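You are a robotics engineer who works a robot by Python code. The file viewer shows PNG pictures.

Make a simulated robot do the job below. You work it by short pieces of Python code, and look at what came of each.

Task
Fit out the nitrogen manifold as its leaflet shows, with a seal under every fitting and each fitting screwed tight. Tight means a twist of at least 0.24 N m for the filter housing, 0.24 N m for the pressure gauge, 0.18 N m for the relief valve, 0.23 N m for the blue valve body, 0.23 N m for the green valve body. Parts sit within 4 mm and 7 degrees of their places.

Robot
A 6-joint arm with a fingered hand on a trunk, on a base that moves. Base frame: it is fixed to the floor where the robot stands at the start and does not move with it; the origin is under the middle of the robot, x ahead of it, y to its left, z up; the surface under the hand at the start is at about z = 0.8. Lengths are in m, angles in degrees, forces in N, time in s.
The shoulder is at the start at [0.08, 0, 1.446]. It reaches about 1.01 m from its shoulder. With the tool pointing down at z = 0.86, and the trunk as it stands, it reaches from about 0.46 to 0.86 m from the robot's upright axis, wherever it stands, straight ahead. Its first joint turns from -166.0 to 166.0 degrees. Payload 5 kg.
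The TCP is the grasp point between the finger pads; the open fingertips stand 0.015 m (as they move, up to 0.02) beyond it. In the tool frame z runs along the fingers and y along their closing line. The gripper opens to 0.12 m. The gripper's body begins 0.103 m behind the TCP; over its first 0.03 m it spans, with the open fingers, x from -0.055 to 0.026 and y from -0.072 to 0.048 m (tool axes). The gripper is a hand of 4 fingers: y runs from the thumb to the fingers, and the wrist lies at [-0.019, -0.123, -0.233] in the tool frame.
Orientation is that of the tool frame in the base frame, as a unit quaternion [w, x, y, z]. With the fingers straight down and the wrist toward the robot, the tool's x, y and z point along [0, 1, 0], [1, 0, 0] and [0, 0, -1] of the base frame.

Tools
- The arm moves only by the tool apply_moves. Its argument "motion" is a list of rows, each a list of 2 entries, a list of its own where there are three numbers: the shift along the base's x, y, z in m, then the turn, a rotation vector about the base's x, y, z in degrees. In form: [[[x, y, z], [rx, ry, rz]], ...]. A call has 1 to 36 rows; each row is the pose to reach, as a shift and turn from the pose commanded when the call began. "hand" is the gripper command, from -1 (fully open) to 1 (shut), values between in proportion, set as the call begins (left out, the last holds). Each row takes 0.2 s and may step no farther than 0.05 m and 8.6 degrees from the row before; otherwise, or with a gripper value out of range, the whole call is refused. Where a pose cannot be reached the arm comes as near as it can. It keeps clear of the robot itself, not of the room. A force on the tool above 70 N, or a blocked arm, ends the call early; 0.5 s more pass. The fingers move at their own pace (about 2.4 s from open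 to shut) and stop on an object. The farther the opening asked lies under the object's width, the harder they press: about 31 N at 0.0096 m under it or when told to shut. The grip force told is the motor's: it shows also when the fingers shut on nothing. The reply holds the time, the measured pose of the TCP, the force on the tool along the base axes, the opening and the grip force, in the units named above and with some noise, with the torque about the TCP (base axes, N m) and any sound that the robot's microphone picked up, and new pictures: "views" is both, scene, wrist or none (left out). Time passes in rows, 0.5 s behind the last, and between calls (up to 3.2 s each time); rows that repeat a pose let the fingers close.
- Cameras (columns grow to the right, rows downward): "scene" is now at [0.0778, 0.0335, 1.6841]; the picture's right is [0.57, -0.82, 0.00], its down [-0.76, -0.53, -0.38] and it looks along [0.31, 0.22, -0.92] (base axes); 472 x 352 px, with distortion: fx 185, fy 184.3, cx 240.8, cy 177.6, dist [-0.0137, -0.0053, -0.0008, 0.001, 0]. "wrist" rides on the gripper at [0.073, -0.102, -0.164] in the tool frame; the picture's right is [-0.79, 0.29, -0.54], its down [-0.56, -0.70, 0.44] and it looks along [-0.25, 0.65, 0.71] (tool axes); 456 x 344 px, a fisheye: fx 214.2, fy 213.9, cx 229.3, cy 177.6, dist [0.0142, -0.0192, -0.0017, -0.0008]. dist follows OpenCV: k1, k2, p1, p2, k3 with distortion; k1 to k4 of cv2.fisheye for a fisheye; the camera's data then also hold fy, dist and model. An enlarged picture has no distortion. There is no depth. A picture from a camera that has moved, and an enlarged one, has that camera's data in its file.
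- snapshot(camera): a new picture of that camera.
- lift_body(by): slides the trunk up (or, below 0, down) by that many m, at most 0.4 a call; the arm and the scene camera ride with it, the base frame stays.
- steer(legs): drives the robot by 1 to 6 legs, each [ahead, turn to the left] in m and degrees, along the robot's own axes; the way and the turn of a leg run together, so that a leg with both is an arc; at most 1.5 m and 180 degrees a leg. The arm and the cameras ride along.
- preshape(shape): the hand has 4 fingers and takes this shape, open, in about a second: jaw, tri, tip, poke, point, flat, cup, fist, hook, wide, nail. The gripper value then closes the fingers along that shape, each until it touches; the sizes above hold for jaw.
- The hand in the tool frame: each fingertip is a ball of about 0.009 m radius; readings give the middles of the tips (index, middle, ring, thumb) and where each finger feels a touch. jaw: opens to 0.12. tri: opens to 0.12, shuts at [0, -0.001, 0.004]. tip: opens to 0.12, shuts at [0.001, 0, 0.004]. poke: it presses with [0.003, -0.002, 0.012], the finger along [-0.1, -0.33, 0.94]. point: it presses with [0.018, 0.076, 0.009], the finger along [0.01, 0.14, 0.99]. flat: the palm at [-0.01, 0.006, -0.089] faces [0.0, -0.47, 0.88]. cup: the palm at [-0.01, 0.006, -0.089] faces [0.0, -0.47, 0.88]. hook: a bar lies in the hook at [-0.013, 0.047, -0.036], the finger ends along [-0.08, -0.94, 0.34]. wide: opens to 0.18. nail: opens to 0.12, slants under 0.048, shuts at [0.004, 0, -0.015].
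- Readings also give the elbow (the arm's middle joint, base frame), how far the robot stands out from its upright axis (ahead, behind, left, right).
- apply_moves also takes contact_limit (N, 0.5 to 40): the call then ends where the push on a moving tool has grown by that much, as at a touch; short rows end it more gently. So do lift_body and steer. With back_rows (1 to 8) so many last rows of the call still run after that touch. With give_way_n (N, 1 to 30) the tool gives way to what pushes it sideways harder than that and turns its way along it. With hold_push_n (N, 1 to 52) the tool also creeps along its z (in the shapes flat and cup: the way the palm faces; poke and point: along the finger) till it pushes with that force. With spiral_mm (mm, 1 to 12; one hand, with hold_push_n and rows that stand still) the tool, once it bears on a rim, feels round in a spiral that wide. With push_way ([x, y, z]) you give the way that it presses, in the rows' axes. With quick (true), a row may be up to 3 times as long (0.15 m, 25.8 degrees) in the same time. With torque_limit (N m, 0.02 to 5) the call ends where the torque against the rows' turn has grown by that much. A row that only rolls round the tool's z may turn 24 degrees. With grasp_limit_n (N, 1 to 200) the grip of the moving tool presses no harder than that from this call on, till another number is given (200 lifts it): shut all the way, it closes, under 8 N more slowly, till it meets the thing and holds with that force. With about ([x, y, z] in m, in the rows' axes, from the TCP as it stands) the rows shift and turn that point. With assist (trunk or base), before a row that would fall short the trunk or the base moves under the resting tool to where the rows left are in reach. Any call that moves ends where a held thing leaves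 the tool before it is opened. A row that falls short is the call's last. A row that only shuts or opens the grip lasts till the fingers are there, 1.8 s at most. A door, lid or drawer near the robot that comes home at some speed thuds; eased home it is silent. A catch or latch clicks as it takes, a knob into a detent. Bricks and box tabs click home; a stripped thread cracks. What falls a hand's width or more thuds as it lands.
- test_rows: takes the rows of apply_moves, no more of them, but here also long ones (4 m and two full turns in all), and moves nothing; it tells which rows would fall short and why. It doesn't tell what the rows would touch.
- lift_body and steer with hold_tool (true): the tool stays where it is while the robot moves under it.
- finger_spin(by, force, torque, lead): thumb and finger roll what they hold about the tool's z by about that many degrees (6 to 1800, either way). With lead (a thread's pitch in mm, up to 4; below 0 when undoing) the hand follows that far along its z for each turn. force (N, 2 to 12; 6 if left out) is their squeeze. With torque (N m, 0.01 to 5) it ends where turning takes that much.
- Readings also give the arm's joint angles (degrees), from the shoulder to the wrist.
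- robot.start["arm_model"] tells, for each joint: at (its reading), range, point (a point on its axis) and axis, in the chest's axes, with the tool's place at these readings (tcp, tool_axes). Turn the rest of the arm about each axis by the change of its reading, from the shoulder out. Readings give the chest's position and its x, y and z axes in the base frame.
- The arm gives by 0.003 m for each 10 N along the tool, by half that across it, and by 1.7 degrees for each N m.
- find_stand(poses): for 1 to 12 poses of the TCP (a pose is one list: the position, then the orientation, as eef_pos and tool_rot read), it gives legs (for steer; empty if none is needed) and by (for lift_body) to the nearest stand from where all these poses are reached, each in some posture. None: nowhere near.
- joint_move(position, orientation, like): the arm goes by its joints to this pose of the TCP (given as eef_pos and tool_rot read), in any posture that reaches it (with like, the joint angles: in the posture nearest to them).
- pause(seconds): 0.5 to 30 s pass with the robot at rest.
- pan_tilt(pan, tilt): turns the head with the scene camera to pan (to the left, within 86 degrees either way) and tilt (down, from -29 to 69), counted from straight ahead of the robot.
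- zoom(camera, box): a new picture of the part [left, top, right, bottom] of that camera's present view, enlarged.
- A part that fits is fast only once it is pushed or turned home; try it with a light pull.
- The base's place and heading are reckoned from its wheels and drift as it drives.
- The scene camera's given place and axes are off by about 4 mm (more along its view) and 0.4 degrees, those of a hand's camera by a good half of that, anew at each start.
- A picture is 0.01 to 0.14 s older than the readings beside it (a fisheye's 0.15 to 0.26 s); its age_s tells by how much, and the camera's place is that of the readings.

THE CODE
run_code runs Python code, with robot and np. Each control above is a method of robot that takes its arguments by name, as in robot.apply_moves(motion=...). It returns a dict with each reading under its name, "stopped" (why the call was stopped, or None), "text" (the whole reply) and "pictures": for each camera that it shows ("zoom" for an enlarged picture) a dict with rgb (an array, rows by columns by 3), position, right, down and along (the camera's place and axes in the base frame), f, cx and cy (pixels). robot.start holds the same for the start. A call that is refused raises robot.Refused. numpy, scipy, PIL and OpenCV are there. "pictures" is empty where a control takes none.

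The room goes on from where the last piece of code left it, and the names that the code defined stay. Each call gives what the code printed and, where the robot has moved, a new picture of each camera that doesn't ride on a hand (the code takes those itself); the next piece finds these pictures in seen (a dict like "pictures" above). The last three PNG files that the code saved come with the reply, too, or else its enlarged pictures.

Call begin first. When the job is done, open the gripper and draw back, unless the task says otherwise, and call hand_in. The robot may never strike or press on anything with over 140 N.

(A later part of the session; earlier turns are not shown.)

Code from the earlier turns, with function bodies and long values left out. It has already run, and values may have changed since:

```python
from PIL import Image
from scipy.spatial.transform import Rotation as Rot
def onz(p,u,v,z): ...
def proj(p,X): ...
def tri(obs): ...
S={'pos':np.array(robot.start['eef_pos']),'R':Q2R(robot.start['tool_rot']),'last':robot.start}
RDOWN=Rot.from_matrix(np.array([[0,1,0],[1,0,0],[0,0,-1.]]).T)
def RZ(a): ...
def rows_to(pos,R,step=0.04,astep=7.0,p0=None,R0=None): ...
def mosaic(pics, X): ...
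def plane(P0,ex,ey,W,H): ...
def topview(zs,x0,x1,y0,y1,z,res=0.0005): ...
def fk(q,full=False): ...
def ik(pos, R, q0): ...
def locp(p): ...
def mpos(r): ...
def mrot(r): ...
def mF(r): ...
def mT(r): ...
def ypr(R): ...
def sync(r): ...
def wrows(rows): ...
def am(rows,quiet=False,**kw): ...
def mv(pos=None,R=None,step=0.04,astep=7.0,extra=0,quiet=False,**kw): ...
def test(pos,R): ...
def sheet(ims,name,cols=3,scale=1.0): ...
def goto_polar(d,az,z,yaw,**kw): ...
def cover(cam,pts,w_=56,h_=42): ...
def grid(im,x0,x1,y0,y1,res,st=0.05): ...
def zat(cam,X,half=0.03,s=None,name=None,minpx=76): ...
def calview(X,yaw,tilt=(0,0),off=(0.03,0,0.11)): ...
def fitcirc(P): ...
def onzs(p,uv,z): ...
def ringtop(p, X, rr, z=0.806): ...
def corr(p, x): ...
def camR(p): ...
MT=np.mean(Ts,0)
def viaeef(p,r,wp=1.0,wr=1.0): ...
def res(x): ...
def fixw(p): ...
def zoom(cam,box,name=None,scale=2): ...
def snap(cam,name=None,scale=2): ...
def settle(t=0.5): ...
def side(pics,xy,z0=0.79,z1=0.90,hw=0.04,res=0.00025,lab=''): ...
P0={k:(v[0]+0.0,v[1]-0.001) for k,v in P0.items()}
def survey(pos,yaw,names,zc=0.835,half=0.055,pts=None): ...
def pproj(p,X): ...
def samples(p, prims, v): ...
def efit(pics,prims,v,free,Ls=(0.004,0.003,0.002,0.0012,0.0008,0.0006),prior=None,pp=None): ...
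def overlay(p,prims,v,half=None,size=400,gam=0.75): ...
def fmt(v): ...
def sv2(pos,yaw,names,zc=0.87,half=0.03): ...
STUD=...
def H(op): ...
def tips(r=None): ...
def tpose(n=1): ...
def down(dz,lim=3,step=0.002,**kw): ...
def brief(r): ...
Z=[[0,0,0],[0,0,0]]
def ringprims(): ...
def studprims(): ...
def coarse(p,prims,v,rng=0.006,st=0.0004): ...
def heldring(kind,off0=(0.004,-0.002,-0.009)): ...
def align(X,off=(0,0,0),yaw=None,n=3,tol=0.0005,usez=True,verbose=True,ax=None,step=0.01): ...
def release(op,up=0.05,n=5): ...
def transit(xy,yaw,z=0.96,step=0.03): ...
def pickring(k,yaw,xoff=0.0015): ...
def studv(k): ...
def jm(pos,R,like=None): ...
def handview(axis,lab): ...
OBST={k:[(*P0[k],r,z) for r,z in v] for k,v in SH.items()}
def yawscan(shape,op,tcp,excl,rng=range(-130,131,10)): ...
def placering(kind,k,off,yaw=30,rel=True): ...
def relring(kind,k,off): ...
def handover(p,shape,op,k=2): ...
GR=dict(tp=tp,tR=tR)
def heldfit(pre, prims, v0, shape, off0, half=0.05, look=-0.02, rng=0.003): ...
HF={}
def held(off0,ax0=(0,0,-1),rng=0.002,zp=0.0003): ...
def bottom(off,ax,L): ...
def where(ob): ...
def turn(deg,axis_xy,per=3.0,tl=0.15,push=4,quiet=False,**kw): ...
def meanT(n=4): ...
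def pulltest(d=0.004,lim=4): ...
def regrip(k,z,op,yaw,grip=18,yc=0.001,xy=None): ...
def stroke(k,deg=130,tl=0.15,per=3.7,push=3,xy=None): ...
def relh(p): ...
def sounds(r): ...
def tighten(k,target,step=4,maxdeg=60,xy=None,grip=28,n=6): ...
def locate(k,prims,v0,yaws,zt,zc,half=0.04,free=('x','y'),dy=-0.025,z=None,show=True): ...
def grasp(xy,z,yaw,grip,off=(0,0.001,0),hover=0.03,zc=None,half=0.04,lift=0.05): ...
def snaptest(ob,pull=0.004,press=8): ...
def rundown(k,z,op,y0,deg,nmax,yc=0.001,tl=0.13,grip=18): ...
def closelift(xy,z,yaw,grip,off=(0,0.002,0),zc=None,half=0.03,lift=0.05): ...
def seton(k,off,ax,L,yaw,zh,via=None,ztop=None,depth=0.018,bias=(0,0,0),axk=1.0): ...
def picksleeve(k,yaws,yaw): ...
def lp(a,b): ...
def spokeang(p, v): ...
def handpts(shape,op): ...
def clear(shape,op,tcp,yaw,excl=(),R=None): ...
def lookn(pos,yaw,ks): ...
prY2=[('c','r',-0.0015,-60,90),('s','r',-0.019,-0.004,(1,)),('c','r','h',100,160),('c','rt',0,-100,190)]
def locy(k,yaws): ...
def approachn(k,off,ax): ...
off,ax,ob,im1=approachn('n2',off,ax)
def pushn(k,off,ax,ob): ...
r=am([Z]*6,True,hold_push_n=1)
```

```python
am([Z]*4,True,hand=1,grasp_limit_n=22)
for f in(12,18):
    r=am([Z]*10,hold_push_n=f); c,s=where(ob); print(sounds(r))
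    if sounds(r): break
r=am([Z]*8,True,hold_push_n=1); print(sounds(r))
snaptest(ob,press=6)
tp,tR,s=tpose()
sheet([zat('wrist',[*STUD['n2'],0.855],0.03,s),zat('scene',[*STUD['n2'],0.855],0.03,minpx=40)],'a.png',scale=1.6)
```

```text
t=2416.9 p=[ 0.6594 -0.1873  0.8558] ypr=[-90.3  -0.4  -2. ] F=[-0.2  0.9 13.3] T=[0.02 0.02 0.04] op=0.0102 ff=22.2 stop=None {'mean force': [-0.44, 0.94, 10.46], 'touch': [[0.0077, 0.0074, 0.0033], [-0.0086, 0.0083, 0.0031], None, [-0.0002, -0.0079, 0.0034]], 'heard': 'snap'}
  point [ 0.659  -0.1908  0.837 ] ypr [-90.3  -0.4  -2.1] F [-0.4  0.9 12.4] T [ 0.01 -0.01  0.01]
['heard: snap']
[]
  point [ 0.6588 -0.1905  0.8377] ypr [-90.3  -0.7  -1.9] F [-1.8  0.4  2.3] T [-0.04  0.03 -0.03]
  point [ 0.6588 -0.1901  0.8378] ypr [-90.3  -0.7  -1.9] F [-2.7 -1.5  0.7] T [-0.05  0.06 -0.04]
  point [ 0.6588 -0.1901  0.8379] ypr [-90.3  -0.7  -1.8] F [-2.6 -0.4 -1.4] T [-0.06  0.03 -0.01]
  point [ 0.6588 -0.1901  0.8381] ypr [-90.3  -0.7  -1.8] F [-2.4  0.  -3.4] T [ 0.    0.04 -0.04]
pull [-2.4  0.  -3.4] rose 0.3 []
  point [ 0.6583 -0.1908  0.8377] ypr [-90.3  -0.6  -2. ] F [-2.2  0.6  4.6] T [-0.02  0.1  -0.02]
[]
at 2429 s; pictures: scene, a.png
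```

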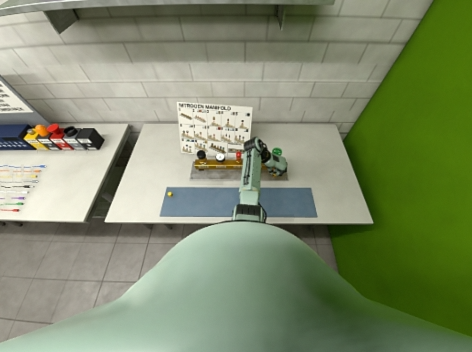

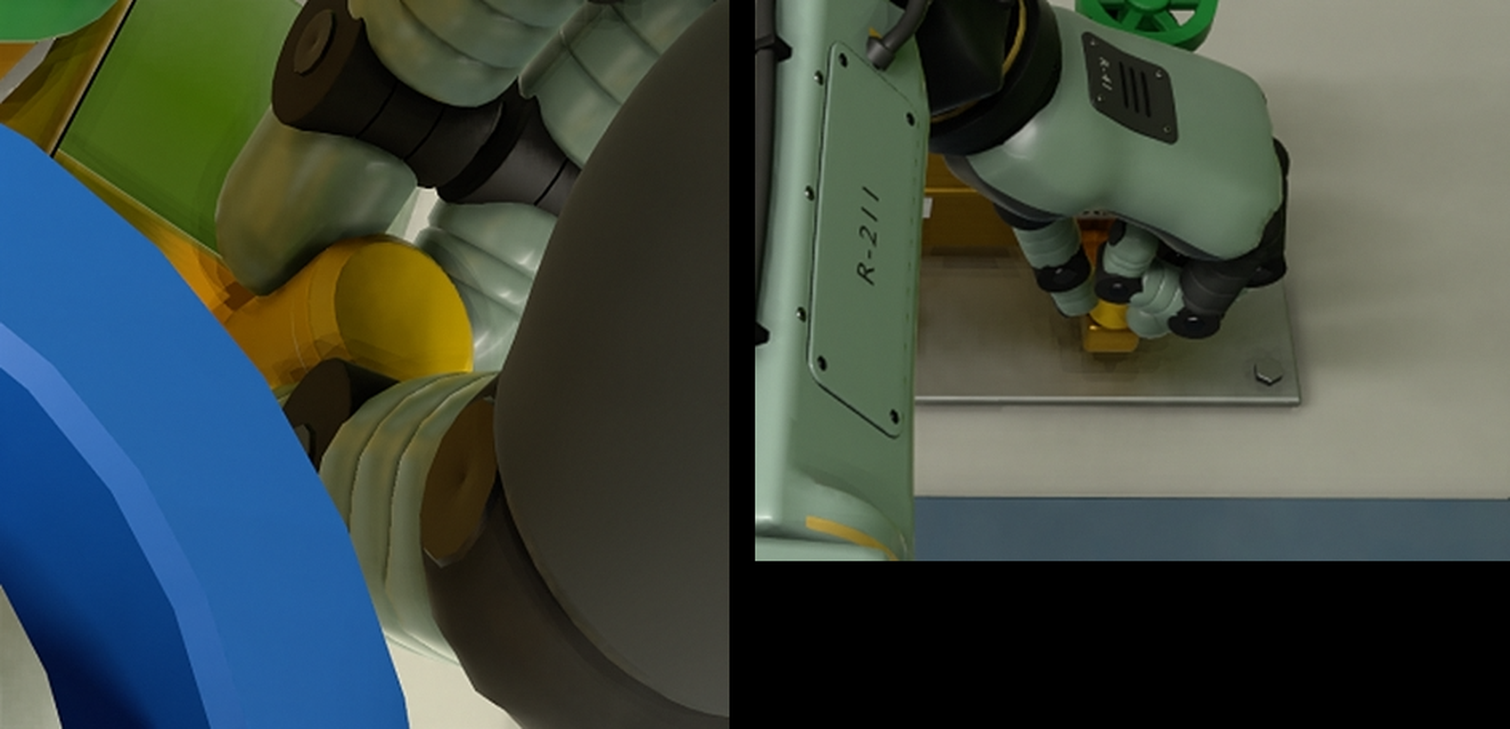

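```python
def leaven():
    mv(hand=H(0.032),extra=5,quiet=True)
    r=mv(S['pos']+[-0.002,0,0.028],step=0.004,contact_limit=3,quiet=True); assert not r['stopped']
    mv(S['pos']+[-0.06,0,0.01],step=0.01,quiet=True)
leaven()
mv([0.58,-0.18,0.94],-70,quiet=True); mv([0.55,0.05,0.96],-20,quiet=True); mv([0.54,0.3,0.96],0,hand=H(0.034),quiet=True)
vY,ims=locy('yA',(-10,80))
vY=dict(vY,z=0.8293,rt=0.0084)
pre=grasp(P0['yA'],0.8255,50,11,off=(0,0.002,0),zc=0.82,half=0.03)
off,ax,im=heldfit(pre,prY2,dict(vY),['h','rt'],(0,0.002,GR['tp'][2]-vY['z']),half=0.03,look=-0.008)
sheet(ims+[HF['pre'],im],'a.png',cols=4,scale=0.9); print(tips())
```

```text
yA x=0.5464 y=0.3760 z=0.8312 r=10.4 rt=8.9 h=-22.4 err=0.124
aligned [0.5456 0.377  0.8256] err mm [-0.8  1.   0.1] [50.16  0.11 -0.15]
t=2460.1 p=[0.5446 0.3748 0.8253] ypr=[50.3  0.1 -0.3] F=[ 0.  -0.7 -0.4] T=[ 0.   -0.01  0.01] op=0.0122 ff=7.3 stop=None {'mean force': [0.18, 0.05, 0.26], 'touch': [[0.006, 0.0101, 0.0055], [-0.0068, 0.0093, 0.0025], None, [0.0005, -0.0078, 0.0027]]}
t=2463.1 p=[0.544  0.3739 0.8749] ypr=[50.2  0.2 -0.3] F=[ 0.6 -0.6 -0.5] T=[-0.01  0.02  0.01] op=0.0111 ff=7.1 stop=None {'mean force': [0.16, 0.18, -0.01], 'touch': [[0.0071, 0.0097, 0.004], [-0.0072, 0.0084, 0.0025], None, [-0.0004, -0.0087, 0.0029]]}
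pre x=0.5467 y=0.3778 z=0.8293 r=10.4 rt=8.6 h=-22.3 err=0.105
held top [0.5458 0.3764 0.8779] world tilt deg [3.2 0.6] err 0.087 | tool off mm [-0.3  2.6 -3.6] tilt deg [-2.2  2.5]
[[ 0.0126  0.0141  0.005 ]
 [-0.0121  0.013   0.0048]
 [-0.0331 -0.0051 -0.0777]
 [-0.0001 -0.0157  0.0029]]
at 2464 s; pictures: scene, a.png
```

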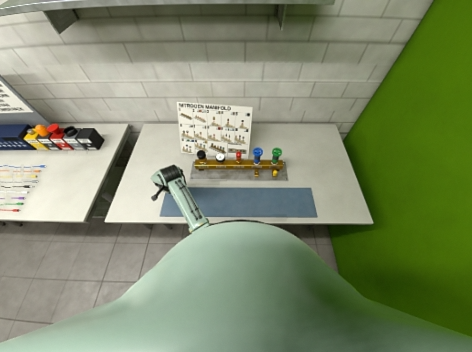

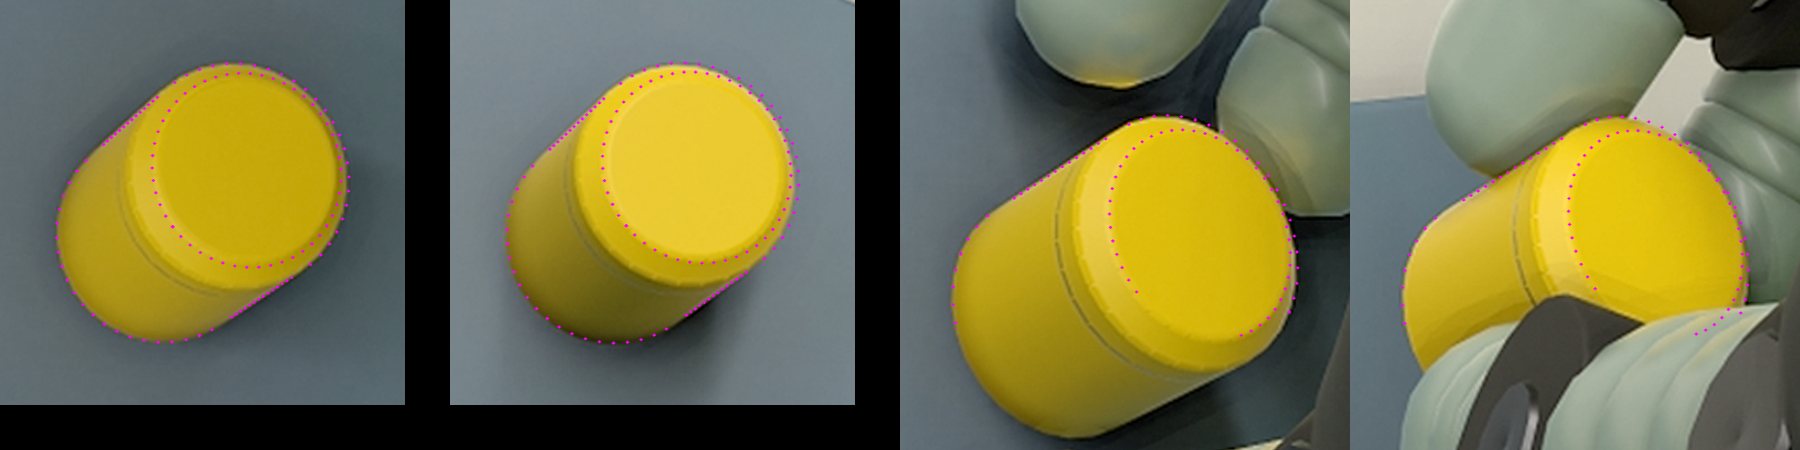

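```python
OBST.pop('yA'); OBST['Y2']=[(*STUD['n2'],0.0105,0.861)]
print(clear('tri',0.032,[*STUD['n1'],0.856],-90))
mv([*S['pos'][:2],0.95],step=0.02,quiet=True); mv([0.55,0.2,0.95],10,step=0.025,quiet=True)
off,ax,ob,im1=approachn('n1',off,ax)
c=pushn('n1',off,ax*[0.4,1,1],ob)
```

```text
(np.float64(0.00857945152777187), 'V4')
held top [ 0.6013 -0.0933  0.8953] world tilt deg [-0.1 -2.8] err 0.075 | tool off mm [ 0.1  3.  -3.6] tilt deg [0.3 3. ]
[0.     0.0018 0.0187]
t=2476.8 p=[ 0.6614 -0.0898  0.8934] ypr=[-89.8   0.3  -0.3] F=[ 0.1 -0.5 -0.6] T=[ 0.04 -0.03  0.03] op=0.012 ff=7.8 stop=None {'touch': [[0.007, 0.0084, 0.0033], [-0.0066, 0.0088, 0.0024], None, [0.0003, -0.0089, 0.0029]]}
held top [ 0.6611 -0.0927  0.8969] world tilt deg [-0.2 -2.1] err 0.079 | tool off mm [ 0.1  2.6 -3.5] tilt deg [0.2 2.4]
[0.     0.0017 0.0188]
aligned [ 0.6616 -0.0911  0.8594] err mm [ 0.8 -1.3 -0.1] [-89.77   0.45  -2.34]
t=2488.3 p=[ 0.6617 -0.0882  0.8569] ypr=[-89.7   0.4  -2.4] F=[-0.2 -1.6  0.3] T=[0.01 0.   0.03] op=0.0114 ff=7.6 stop=None {'touch': [[0.0071, 0.0087, 0.0039], [-0.0067, 0.0086, 0.0026], None, [0.0008, -0.0085, 0.003]]}
  point [ 0.6618 -0.0906  0.8382] ypr [-89.8   0.4  -2.3] F [ 0.1 -0.7  0.2] T [-0.01 -0.03  0.02]
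[]
at 2489 s; pictures: scene, a.png
```

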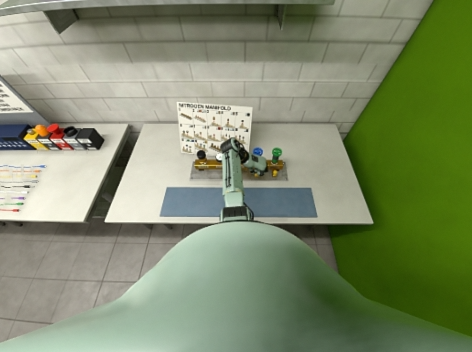

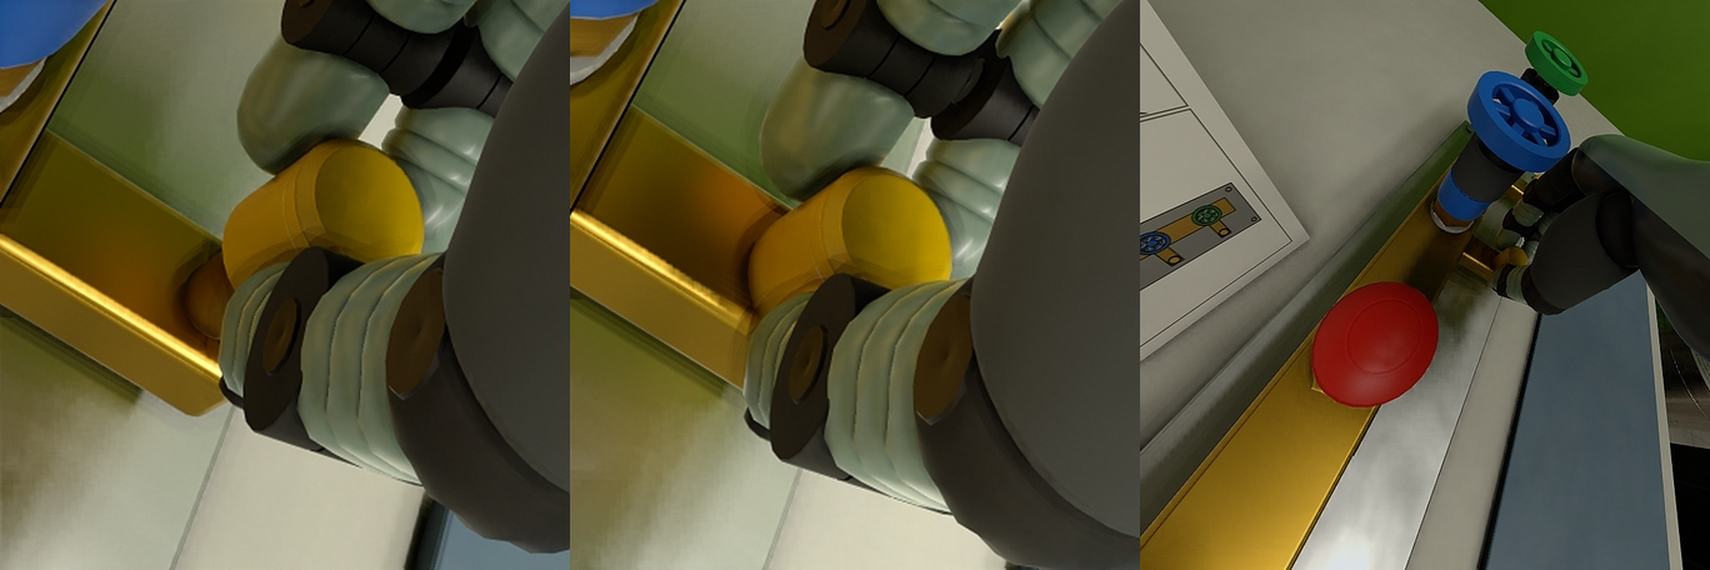

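```python
am([Z]*4,True,hand=1,grasp_limit_n=22); ok=False
for f in(7,12,18):
    r=am([Z]*10,hold_push_n=f); c,s=where(ob); print(sounds(r))
    if sounds(r): ok=True; break
r=am([Z]*8,True,hold_push_n=1); print(sounds(r))
snaptest(ob,press=6)
if ok:
    leaven(); tp,tR,s=tpose()
    sheet([zat('wrist',[*STUD['n1'],0.85],0.03,s),zat('wrist',[*STUD['n2'],0.85],0.03,s)],'a.png',scale=1.4)
```

```text
t=2491.8 p=[ 0.6602 -0.0872  0.8561] ypr=[-89.8   0.5  -2.4] F=[-2.2  0.6  5.6] T=[-0.08  0.03 -0.02] op=0.0094 ff=22.5 stop=None {'mean force': [-1.83, 0.71, 6.37], 'touch': [[0.0079, 0.0082, 0.004], [-0.0062, 0.0077, 0.0077], None, [0.0005, -0.0077, 0.0022]], 'heard': 'snap'}
  point [ 0.6606 -0.0902  0.8371] ypr [-89.9   0.4  -2.4] F [-2.5  0.3  6.5] T [-0.07  0.04 -0.01]
['heard: snap']
[]
  point [ 0.6602 -0.0907  0.8372] ypr [-89.8   0.3  -2.4] F [-0.9  0.3  0.3] T [0.01 0.02 0.01]
  point [ 0.6602 -0.0908  0.8373] ypr [-89.8   0.4  -2.4] F [-0.5  0.6  0.6] T [0.02 0.05 0.02]
  point [ 0.6602 -0.0908  0.8384] ypr [-89.9   0.2  -2.5] F [-0.6  0.1 -4.4] T [-0.03  0.04 -0.05]
pull [-0.6  0.1 -4.4] rose 1.2 []
  point [ 0.6602 -0.0917  0.8379] ypr [-89.9   0.4  -2.3] F [-3.8  0.7  4.4] T [-0.07  0.14  0.02]
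[]
at 2510 s; pictures: scene, a.png
```

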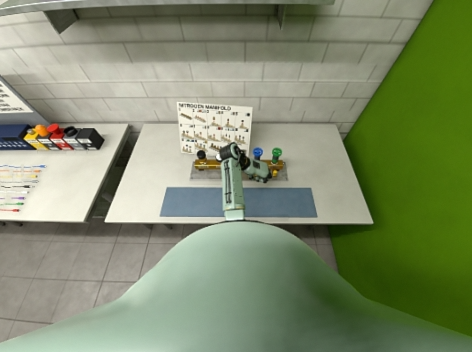

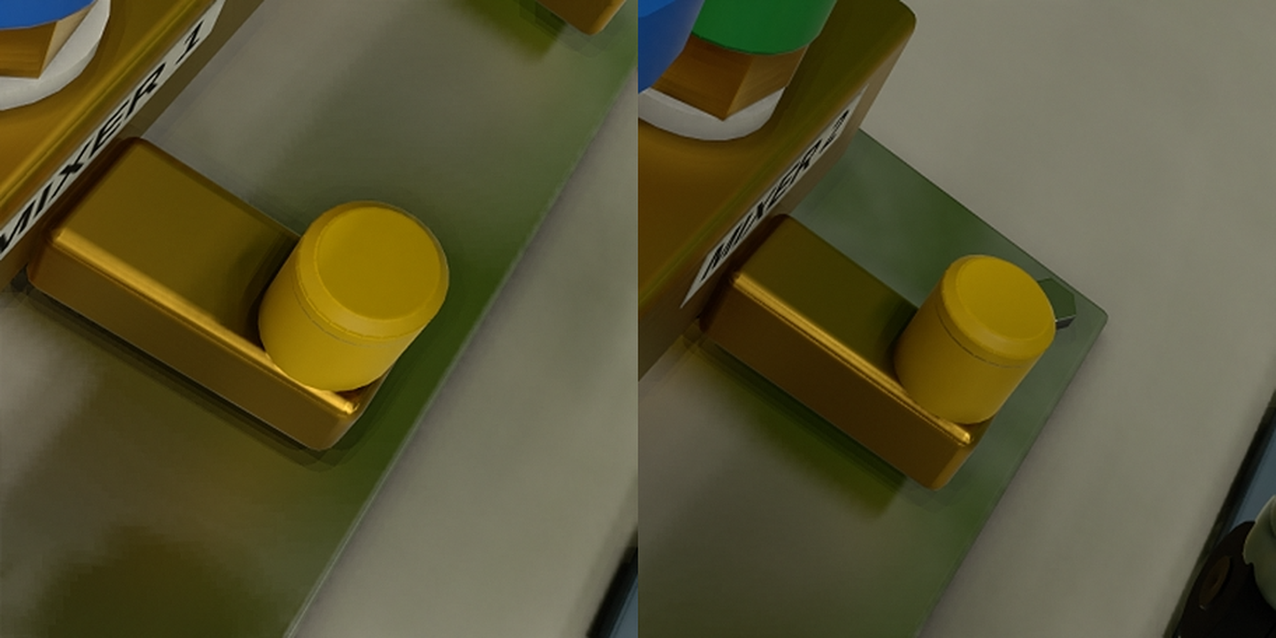

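```python
mv([0.57,-0.09,0.97],-60,quiet=True); mv([0.57,0.0,0.99],0,quiet=True)
def RT(t,yaw=0,roll=0): return RZ(yaw)*Rot.from_euler('y',-t,degrees=True)*RZ(roll)*RDOWN
for pos,t,yaw in(([0.62,0.05,0.93],35,15),([0.62,-0.15,0.93],35,10),([0.62,-0.3,0.93],35,10),([0.62,0.05,0.94],45,15)):
    R=RT(t,yaw); print(pos,t,test(pos,R),np.array(pos)+R.apply(MT),clear('tri',0.032,pos,0,R=R))
```

```text
[0.62, 0.05, 0.93] 35 every row is in reach [0.4301 0.0747 1.0056] (np.float64(0.05863727462499169), 'R')
[0.62, -0.15, 0.93] 35 every row is in reach [ 0.433  -0.1089  1.0056] (np.float64(0.04249535159025337), 'V5')
[0.62, -0.3, 0.93] 35 every row is in reach [ 0.433  -0.2589  1.0056] (np.float64(0.08903108923689745), 'V5')
[0.62, 0.05, 0.94] 45 every row is in reach [0.42   0.072  0.9837] (np.float64(0.06523737212050017), 'R')
at 2514 s; pictures: scene
```

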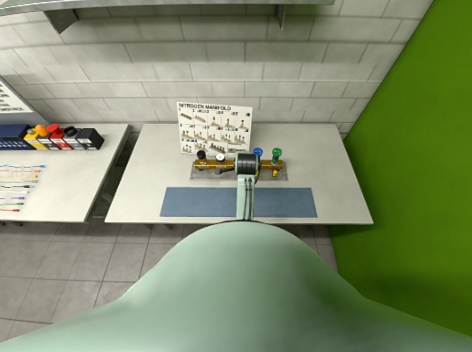

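```python
ims=[]
def sideview(k,s): 
    p=zat('wrist',[*STUD[k],0.905],0.065,s); return side([p],STUD[k],0.84,0.975,hw=0.035,res=0.0002,lab=k)
mv([0.61,0.07,0.94],RT(45,15),step=0.02,astep=4,extra=1); tp,tR,s=tpose(); ims+=[sideview('s1',s),sideview('s2',s)]
mv([0.60,-0.12,0.94],RT(45,10),step=0.02,astep=4,extra=1); tp,tR,s=tpose(); ims+=[sideview('s3',s)]
mv([0.60,-0.27,0.94],RT(45,5),step=0.02,astep=4,extra=1); tp,tR,s=tpose(); ims+=[sideview('s4',s),sideview('s5',s)]
sheet(ims,'a.png',cols=5,scale=1.1)
```

```text
t=2516.7 p=[0.6091 0.0695 0.9383] ypr=[15.  39.1 10.3] F=[-0.6 -0.  -0.2] T=[-0.01  0.02  0.  ] op=0.0328 ff=0.1 stop=None 
t=2519.8 p=[ 0.5987 -0.1198  0.9375] ypr=[10.  39.9  6.9] F=[0.1 0.1 0.5] T=[ 0.02 -0.01 -0.01] op=0.0328 ff=0.2 stop=None 
t=2522.5 p=[ 0.5997 -0.2711  0.9371] ypr=[ 5.1 40.4  3.8] F=[-0.4  0.4  0.6] T=[ 0.02  0.02 -0.01] op=0.0328 ff=0.0 stop=None
at 2523 s; pictures: scene, a.png
```

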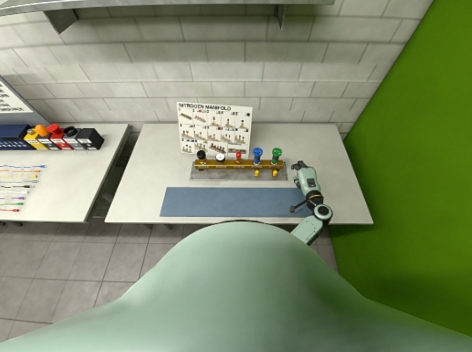

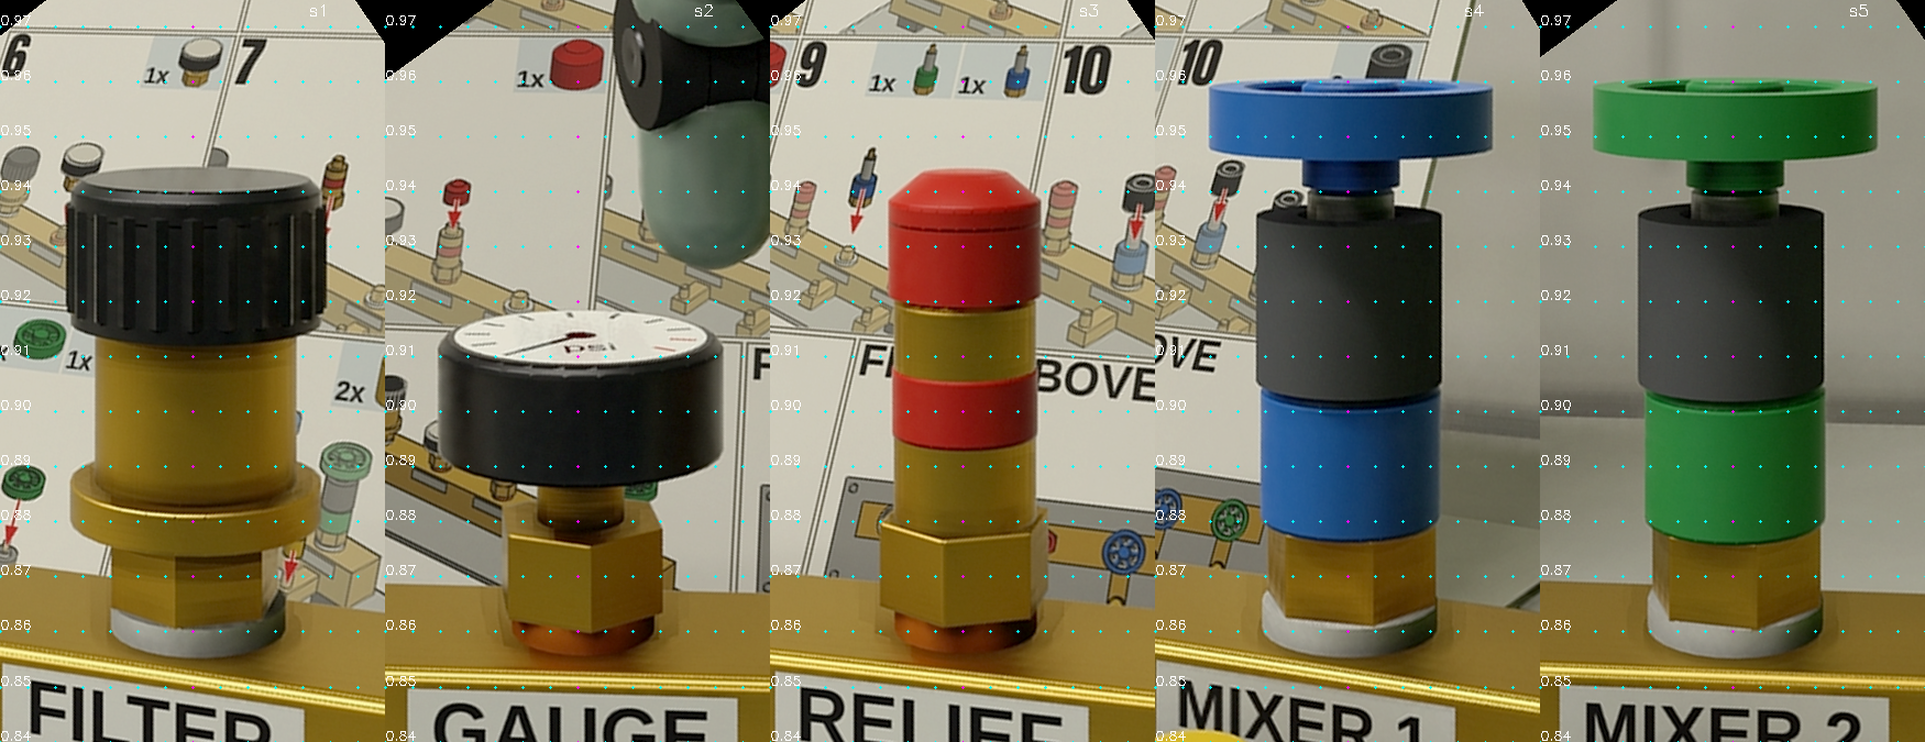

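```python
OBST['Y1']=[(*STUD['n1'],0.0105,0.861)]
def clear2(shape,op,tcp,R,k):
    # like clear, but the wheel is a disc above the sleeve, and the sleeve itself is left out
    hp=handpts(shape,op); X=np.array(tcp)+R.apply(hp[:,:3]); dr=np.hypot(*(X[:,:2]-STUD[k]).T)-0.026; dz=np.abs(X[:,2]-0.9535)-0.0065
    d=(np.hypot(np.maximum(dr,0),np.maximum(dz,0))+np.minimum(np.maximum(dr,dz),0)-hp[:,3]).min()
    return round(d,4),clear(shape,op,tcp,0,('V'+k[1],),R=R)
mv([0.56,-0.2,0.98],RT(30,0,0),step=0.02,astep=4,quiet=True)
robot.preshape(shape='tip'); mv(hand=H(0.046),extra=3,quiet=True)
for t in(55,65,75):
    R=RT(t,-5,-90)
    for k in('s4','s5'):
        tcp=np.array([*STUD[k],0.919])-R.apply([0.0005,0,0.004])
        print(t,k,clear2('tip',0.046,tcp,R,k),clear2('tip',0.028,tcp,R,k),test(tcp,R)[:120])
```

```text
55 s4 (np.float64(0.0115), (np.float64(0.027075123647818673), 'V5')) (np.float64(0.0084), (np.float64(0.034631945803659796), 'V5')) every row is in reach
55 s5 (np.float64(0.0115), (np.float64(0.01636442443433049), 'V4')) (np.float64(0.0084), (np.float64(0.024401746742559346), 'V4')) every row is in reach
65 s4 (np.float64(0.0164), (np.float64(0.02742735819091254), 'V5')) (np.float64(0.0116), (np.float64(0.03557931957195807), 'V5')) every row is in reach
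65 s5 (np.float64(0.0164), (np.float64(0.01675251641173433), 'V4')) (np.float64(0.0116), (np.float64(0.025214620388206013), 'V4')) every row is in reach
75 s4 (np.float64(0.0179), (np.float64(0.02770924587852839), 'V5')) (np.float64(0.0146), (np.float64(0.028668824515418807), 'Y1')) every row is in reach
75 s5 (np.float64(0.0179), (np.float64(0.01704411121972025), 'V4')) (np.float64(0.0146), (np.float64(0.02570565933874126), 'V4')) every row is in reach
at 2528 s; pictures: scene
```

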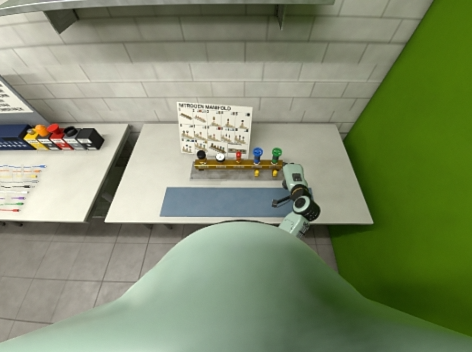

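```python
RS=RT(65,0,-90); SO=np.array([0.0005,0,0.004])
def sideto(k):
    tcp=np.array([*STUD[k],0.919])-RS.apply(SO)
    print(test(tcp-[0.09,0,0],RS))
    mv(tcp-[0.12,0,-0.04],RS,step=0.02,astep=4,quiet=True); mv(tcp-[0.06,0,0],RS,step=0.01,extra=1,quiet=True)
    for i in range(2):
        tp,tR,s=tpose(); mv(S['pos']+(tcp-[0.06,0,0]-tp)*0.8,quiet=True)
    r=mv(S['pos']+[0.06,0,0],step=0.003,contact_limit=3); assert not r['stopped']
    tp,tR,s=tpose(); mv(S['pos']+(tcp-tp)*0.8,quiet=True); tp,tR,s=tpose(); print('err mm',(tp-tcp)*1000)
    return s
s=sideto('s5')
sheet([zat('wrist',[*STUD['s5'],0.925],0.06,s),zat('scene',[*STUD['s5'],0.925],0.06,minpx=40)],'a.png',scale=1.6)
```

```text
every row is in reach
t=2541.4 p=[ 0.7176 -0.1936  0.9198] ypr=[-89.8  51.9   0.2] F=[-0.4 -0.5 -0.2] T=[-0.02 -0.04  0.02] op=0.044 ff=0.0 stop=None 
err mm [0.2647 0.4626 0.754 ]
at 2543 s; pictures: scene, a.png
```

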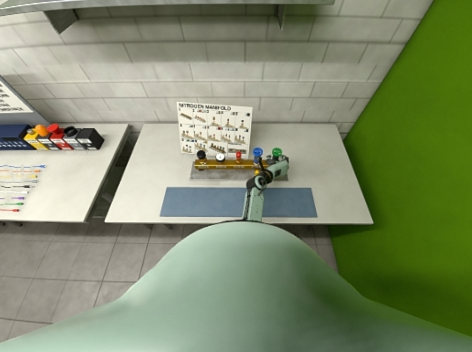

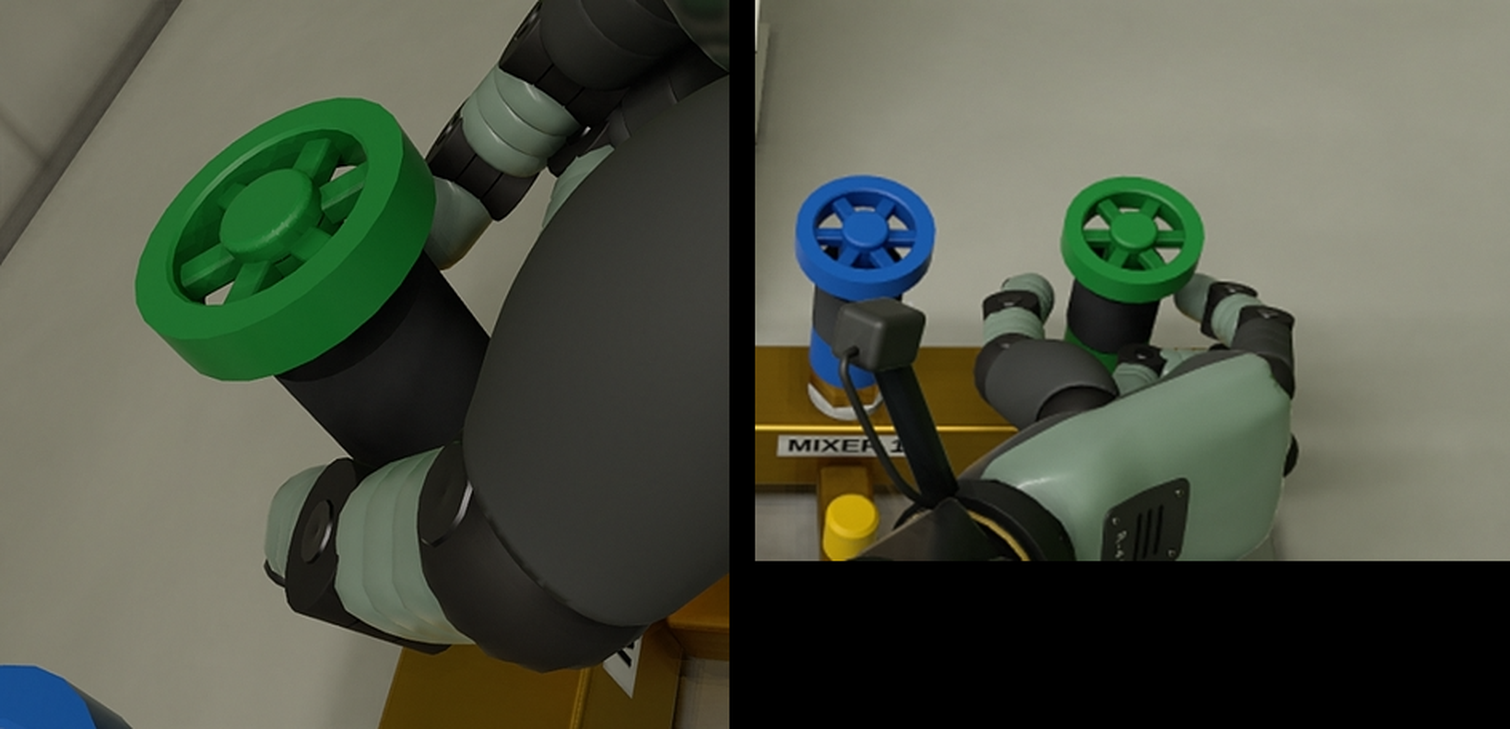

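```python
def presssleeve():
    r=am([Z]*6,hand=1,grasp_limit_n=20); print(sounds(r)); snap_=False
    for f in(8,15):
        r=am([Z]*12,hold_push_n=f,push_way=[0,0,-1]); print(sounds(r))
        if sounds(r): snap_=True; break
        if r['stopped']: break
    r=am([Z]*8,hold_push_n=1,push_way=[0,0,-1]); print(sounds(r))
    return snap_
sn=presssleeve()
tp,tR,s=tpose(); sheet([zat('wrist',[*STUD['s5'],0.925],0.06,s),zat('scene',[*STUD['s5'],0.925],0.06,minpx=40)],'a.png',scale=1.4)
```

```text
t=2545.2 p=[ 0.7176 -0.1909  0.9212] ypr=[-89.8  51.9   0.2] F=[ 0.5 -0.5  0.4] T=[-0.01 -0.03  0.02] op=0.0257 ff=19.6 stop=None {'mean force': [0.02, -0.32, 0.14], 'touch': [[0.0008, 0.0158, 0.0048], None, None, [-0.0006, -0.0155, 0.0018]]}
[]
t=2547.8 p=[ 0.7176 -0.1902  0.9189] ypr=[-89.7  52.    0.2] F=[-0.5 -0.3  7. ] T=[-0.04 -0.03  0.  ] op=0.0259 ff=19.8 stop=None {'mean force': [-0.19, -0.29, 7.1], 'touch': [[0.0007, 0.0157, 0.0048], None, None, [0.0016, -0.0153, 0.0029]]}
[]
t=2550.4 p=[ 0.7192 -0.1908  0.9176] ypr=[-89.8  52.2   0.1] F=[-0.1 -0.7 14.7] T=[-0.07 -0.07 -0.03] op=0.0262 ff=19.8 stop=None {'mean force': [-1.2, -0.48, 13.99], 'touch': [[0.0009, 0.0157, 0.0053], None, None, [0.0013, -0.0156, 0.0031]]}
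[]
t=2552.2 p=[ 0.7175 -0.1902  0.9207] ypr=[-89.8  51.9   0.2] F=[ 2.  -0.2  0.6] T=[ 0.05 -0.01 -0.03] op=0.0261 ff=19.9 stop=None {'mean force': [0.43, -0.6, 4.11], 'touch': [[0.0006, 0.0156, 0.0043], None, None, [0.0, -0.0157, 0.0024]]}
[]
at 2553 s; pictures: scene, a.png
```

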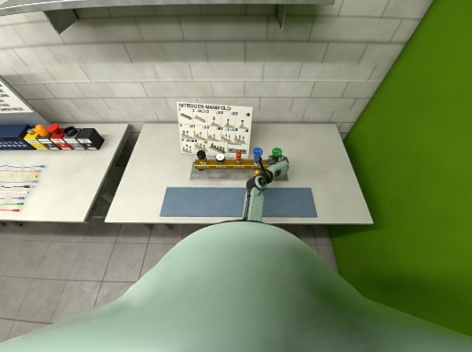

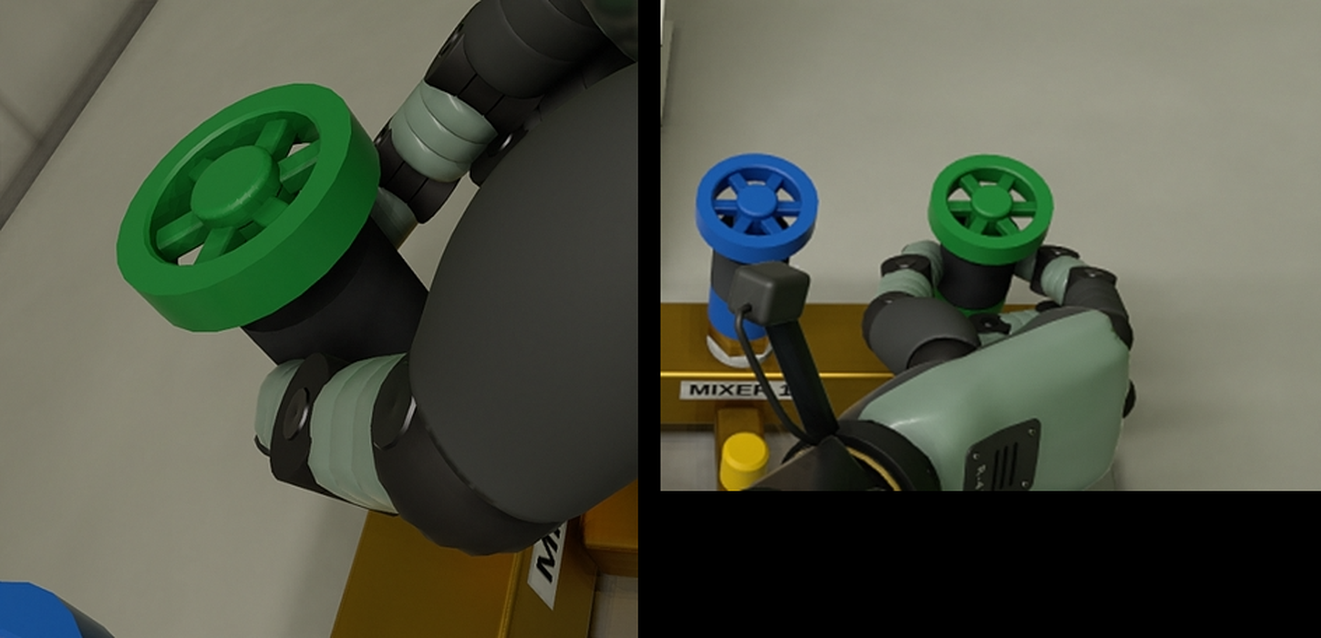

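```python
mv(hand=H(0.046),extra=5,quiet=True)
r=mv(S['pos']+[-0.07,0,0],step=0.004,contact_limit=3); assert not r['stopped']
mv(S['pos']+[-0.05,0,0.05],step=0.015,quiet=True)
mv([0.58,-0.27,0.97],RT(45,5),step=0.02,astep=4,quiet=True); mv([0.60,-0.27,0.94],RT(45,5),step=0.02,extra=1,quiet=True)
tp,tR,s=tpose(); ims=[sideview('s4',s),sideview('s5',s)]
for k in('n1','n2'): ims.append(side([zat('wrist',[*STUD[k],0.85],0.04,s)],STUD[k],0.81,0.89,hw=0.035,res=0.0002,lab=k))
sheet(ims,'a.png',cols=4)
mv([0.52,-0.25,1.03],-20,step=0.02,astep=4,quiet=True)
mv([0.40,-0.42,1.05],-50,step=0.02,quiet=True)
robot.preshape(shape='jaw'); r=mv(hand=-1,extra=8)
robot.pan_tilt(pan=0,tilt=55)
zs=cover('scene',[[0.42,-0.32,0.8],[0.42,0.42,0.8],[0.9,-0.32,0.9],[0.9,0.42,0.9]])
Image.fromarray(topview(zs,0.42,0.98,-0.32,0.44,0.81,0.00045)).save('top.png')
```

```text
t=2559.1 p=[ 0.6484 -0.19    0.9187] ypr=[-89.8  51.9   0.2] F=[-0.   0.2 -0.4] T=[-0.05  0.03 -0.01] op=0.0448 ff=0.1 stop=None 
t=2575.7 p=[ 0.3995 -0.4198  1.0481] ypr=[-50.    0.3  -0. ] F=[-1.2  0.8 -0.2] T=[0.03 0.01 0.01] op=0.1116 ff=0.0 stop=None {'mean force': [0.09, 0.17, 0.15]}
at 2578 s; pictures: scene, a.png, top.png
```

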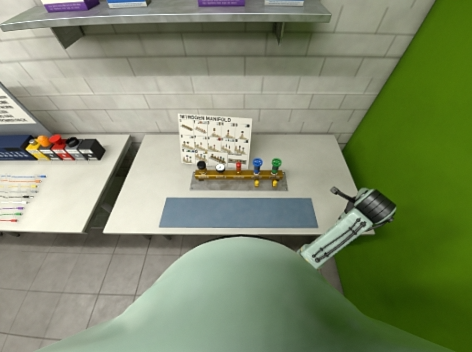

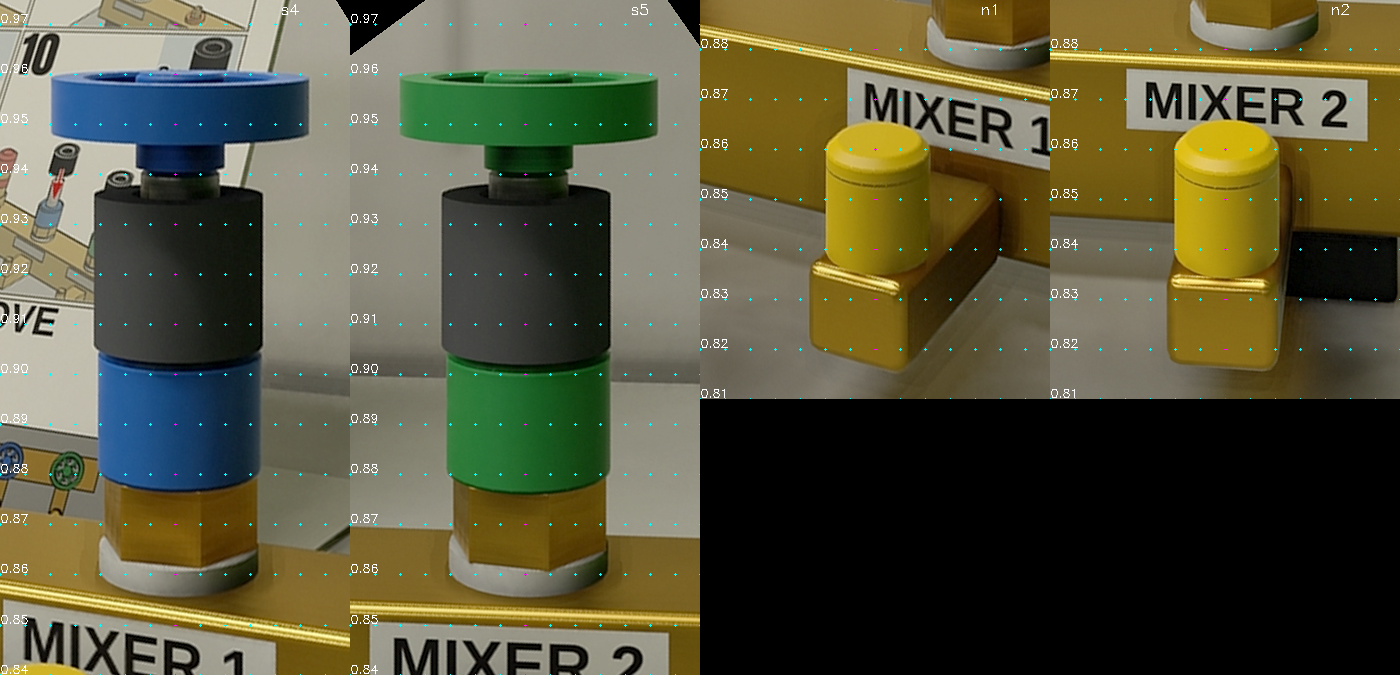

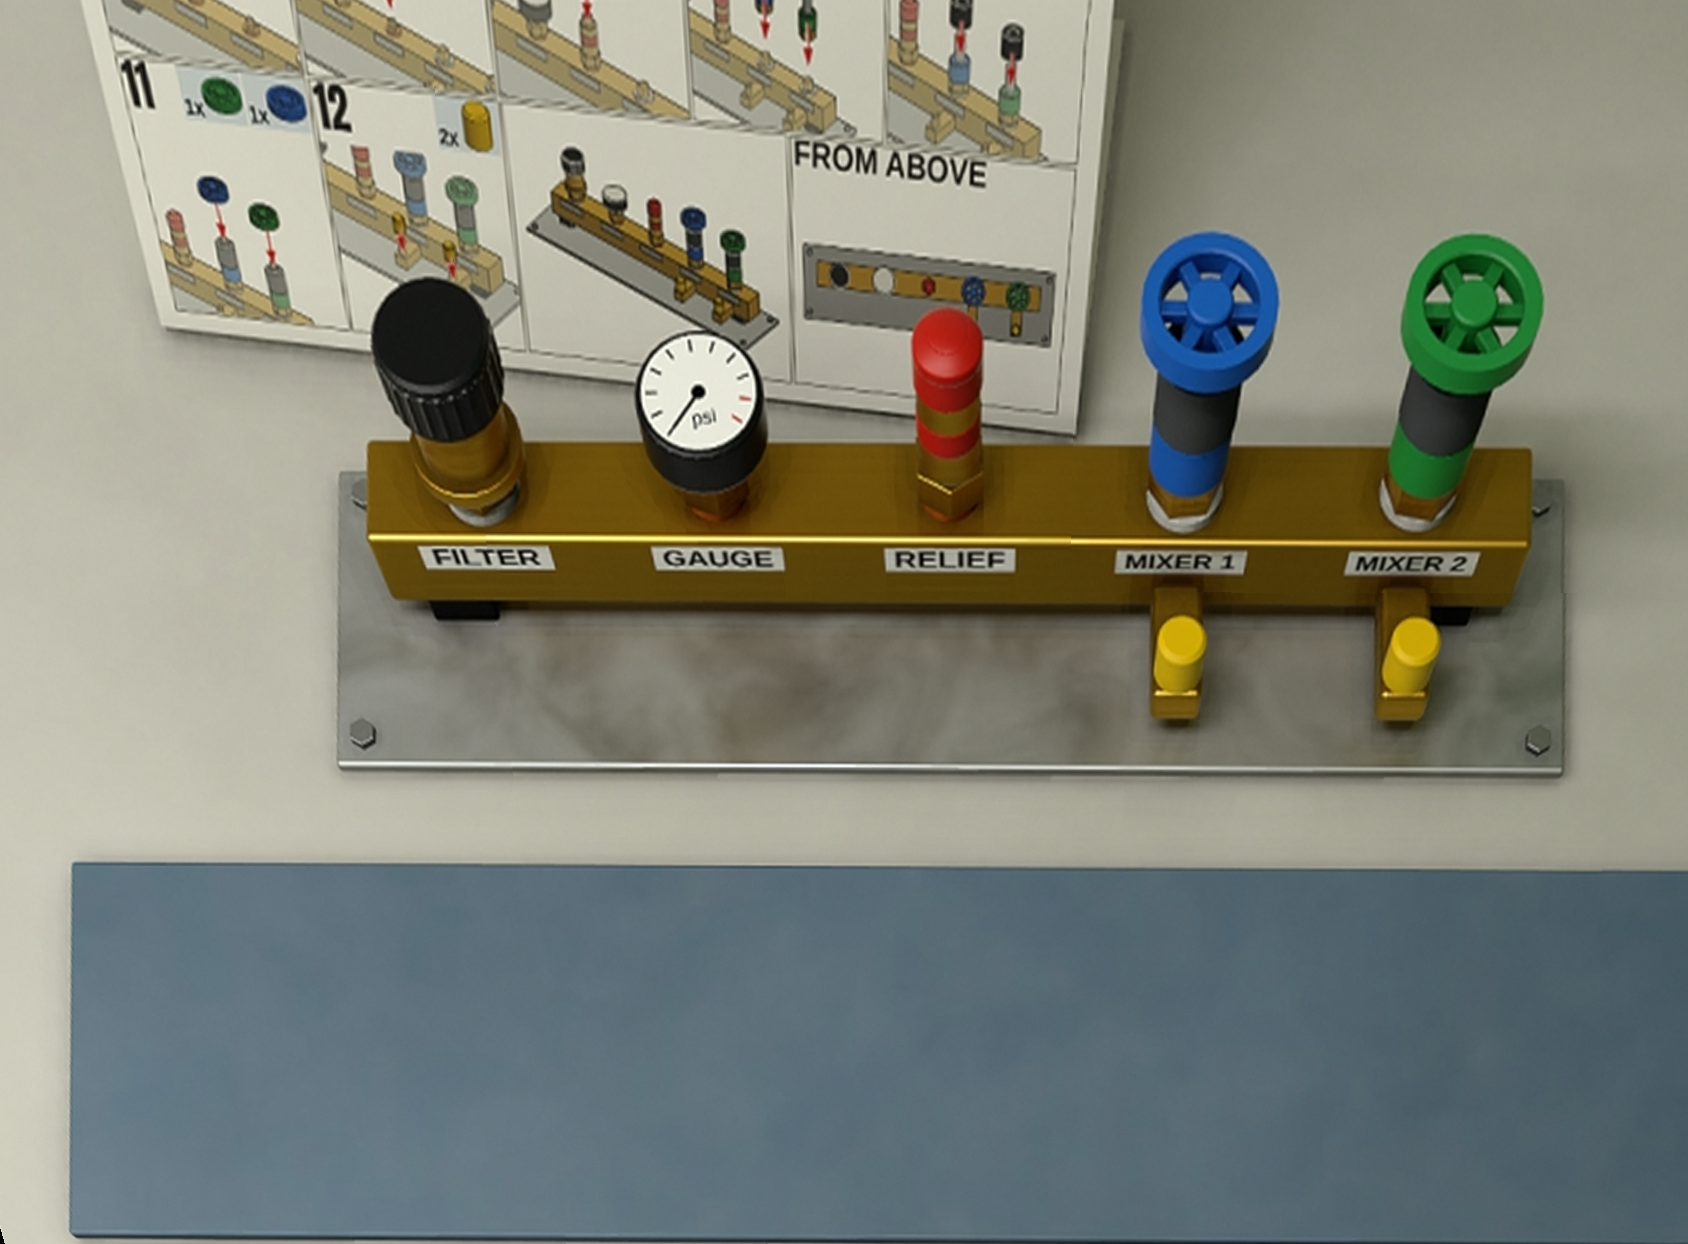

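```python
from PIL import Image
r = robot.snapshot(camera="scene")
Image.fromarray(np.asarray(r["pictures"]["scene"]["rgb"]).astype(np.uint8)).resize((944,704), Image.LANCZOS).save("final_scene.png")
print(r["text"])
```

```text
taken
at 2580 s; pictures: final_scene.png
```

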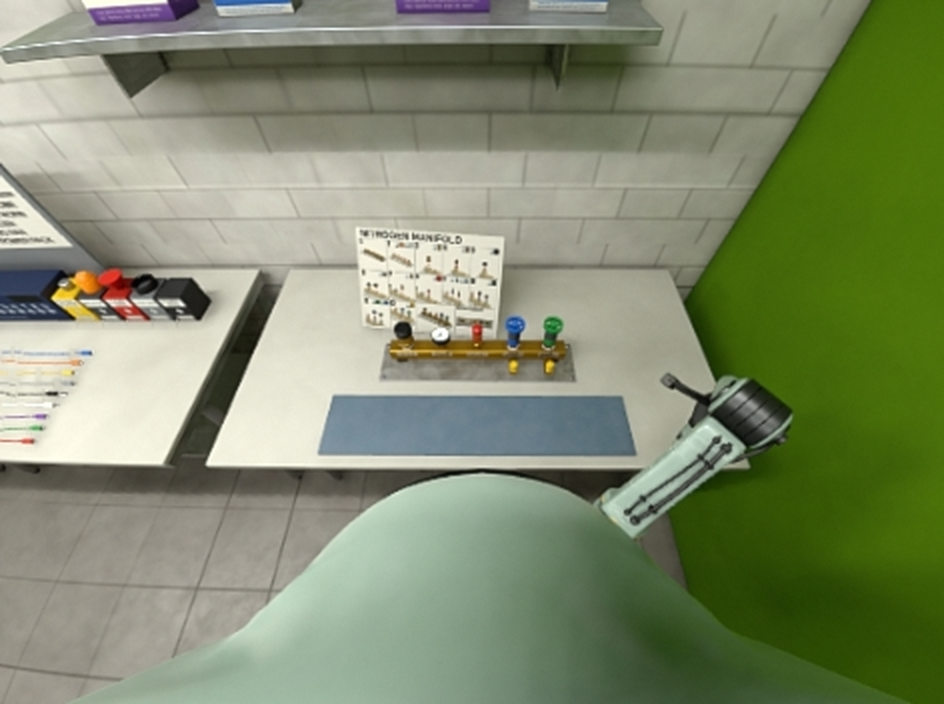

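Request:
hand_in()

```text
Handed in.
```

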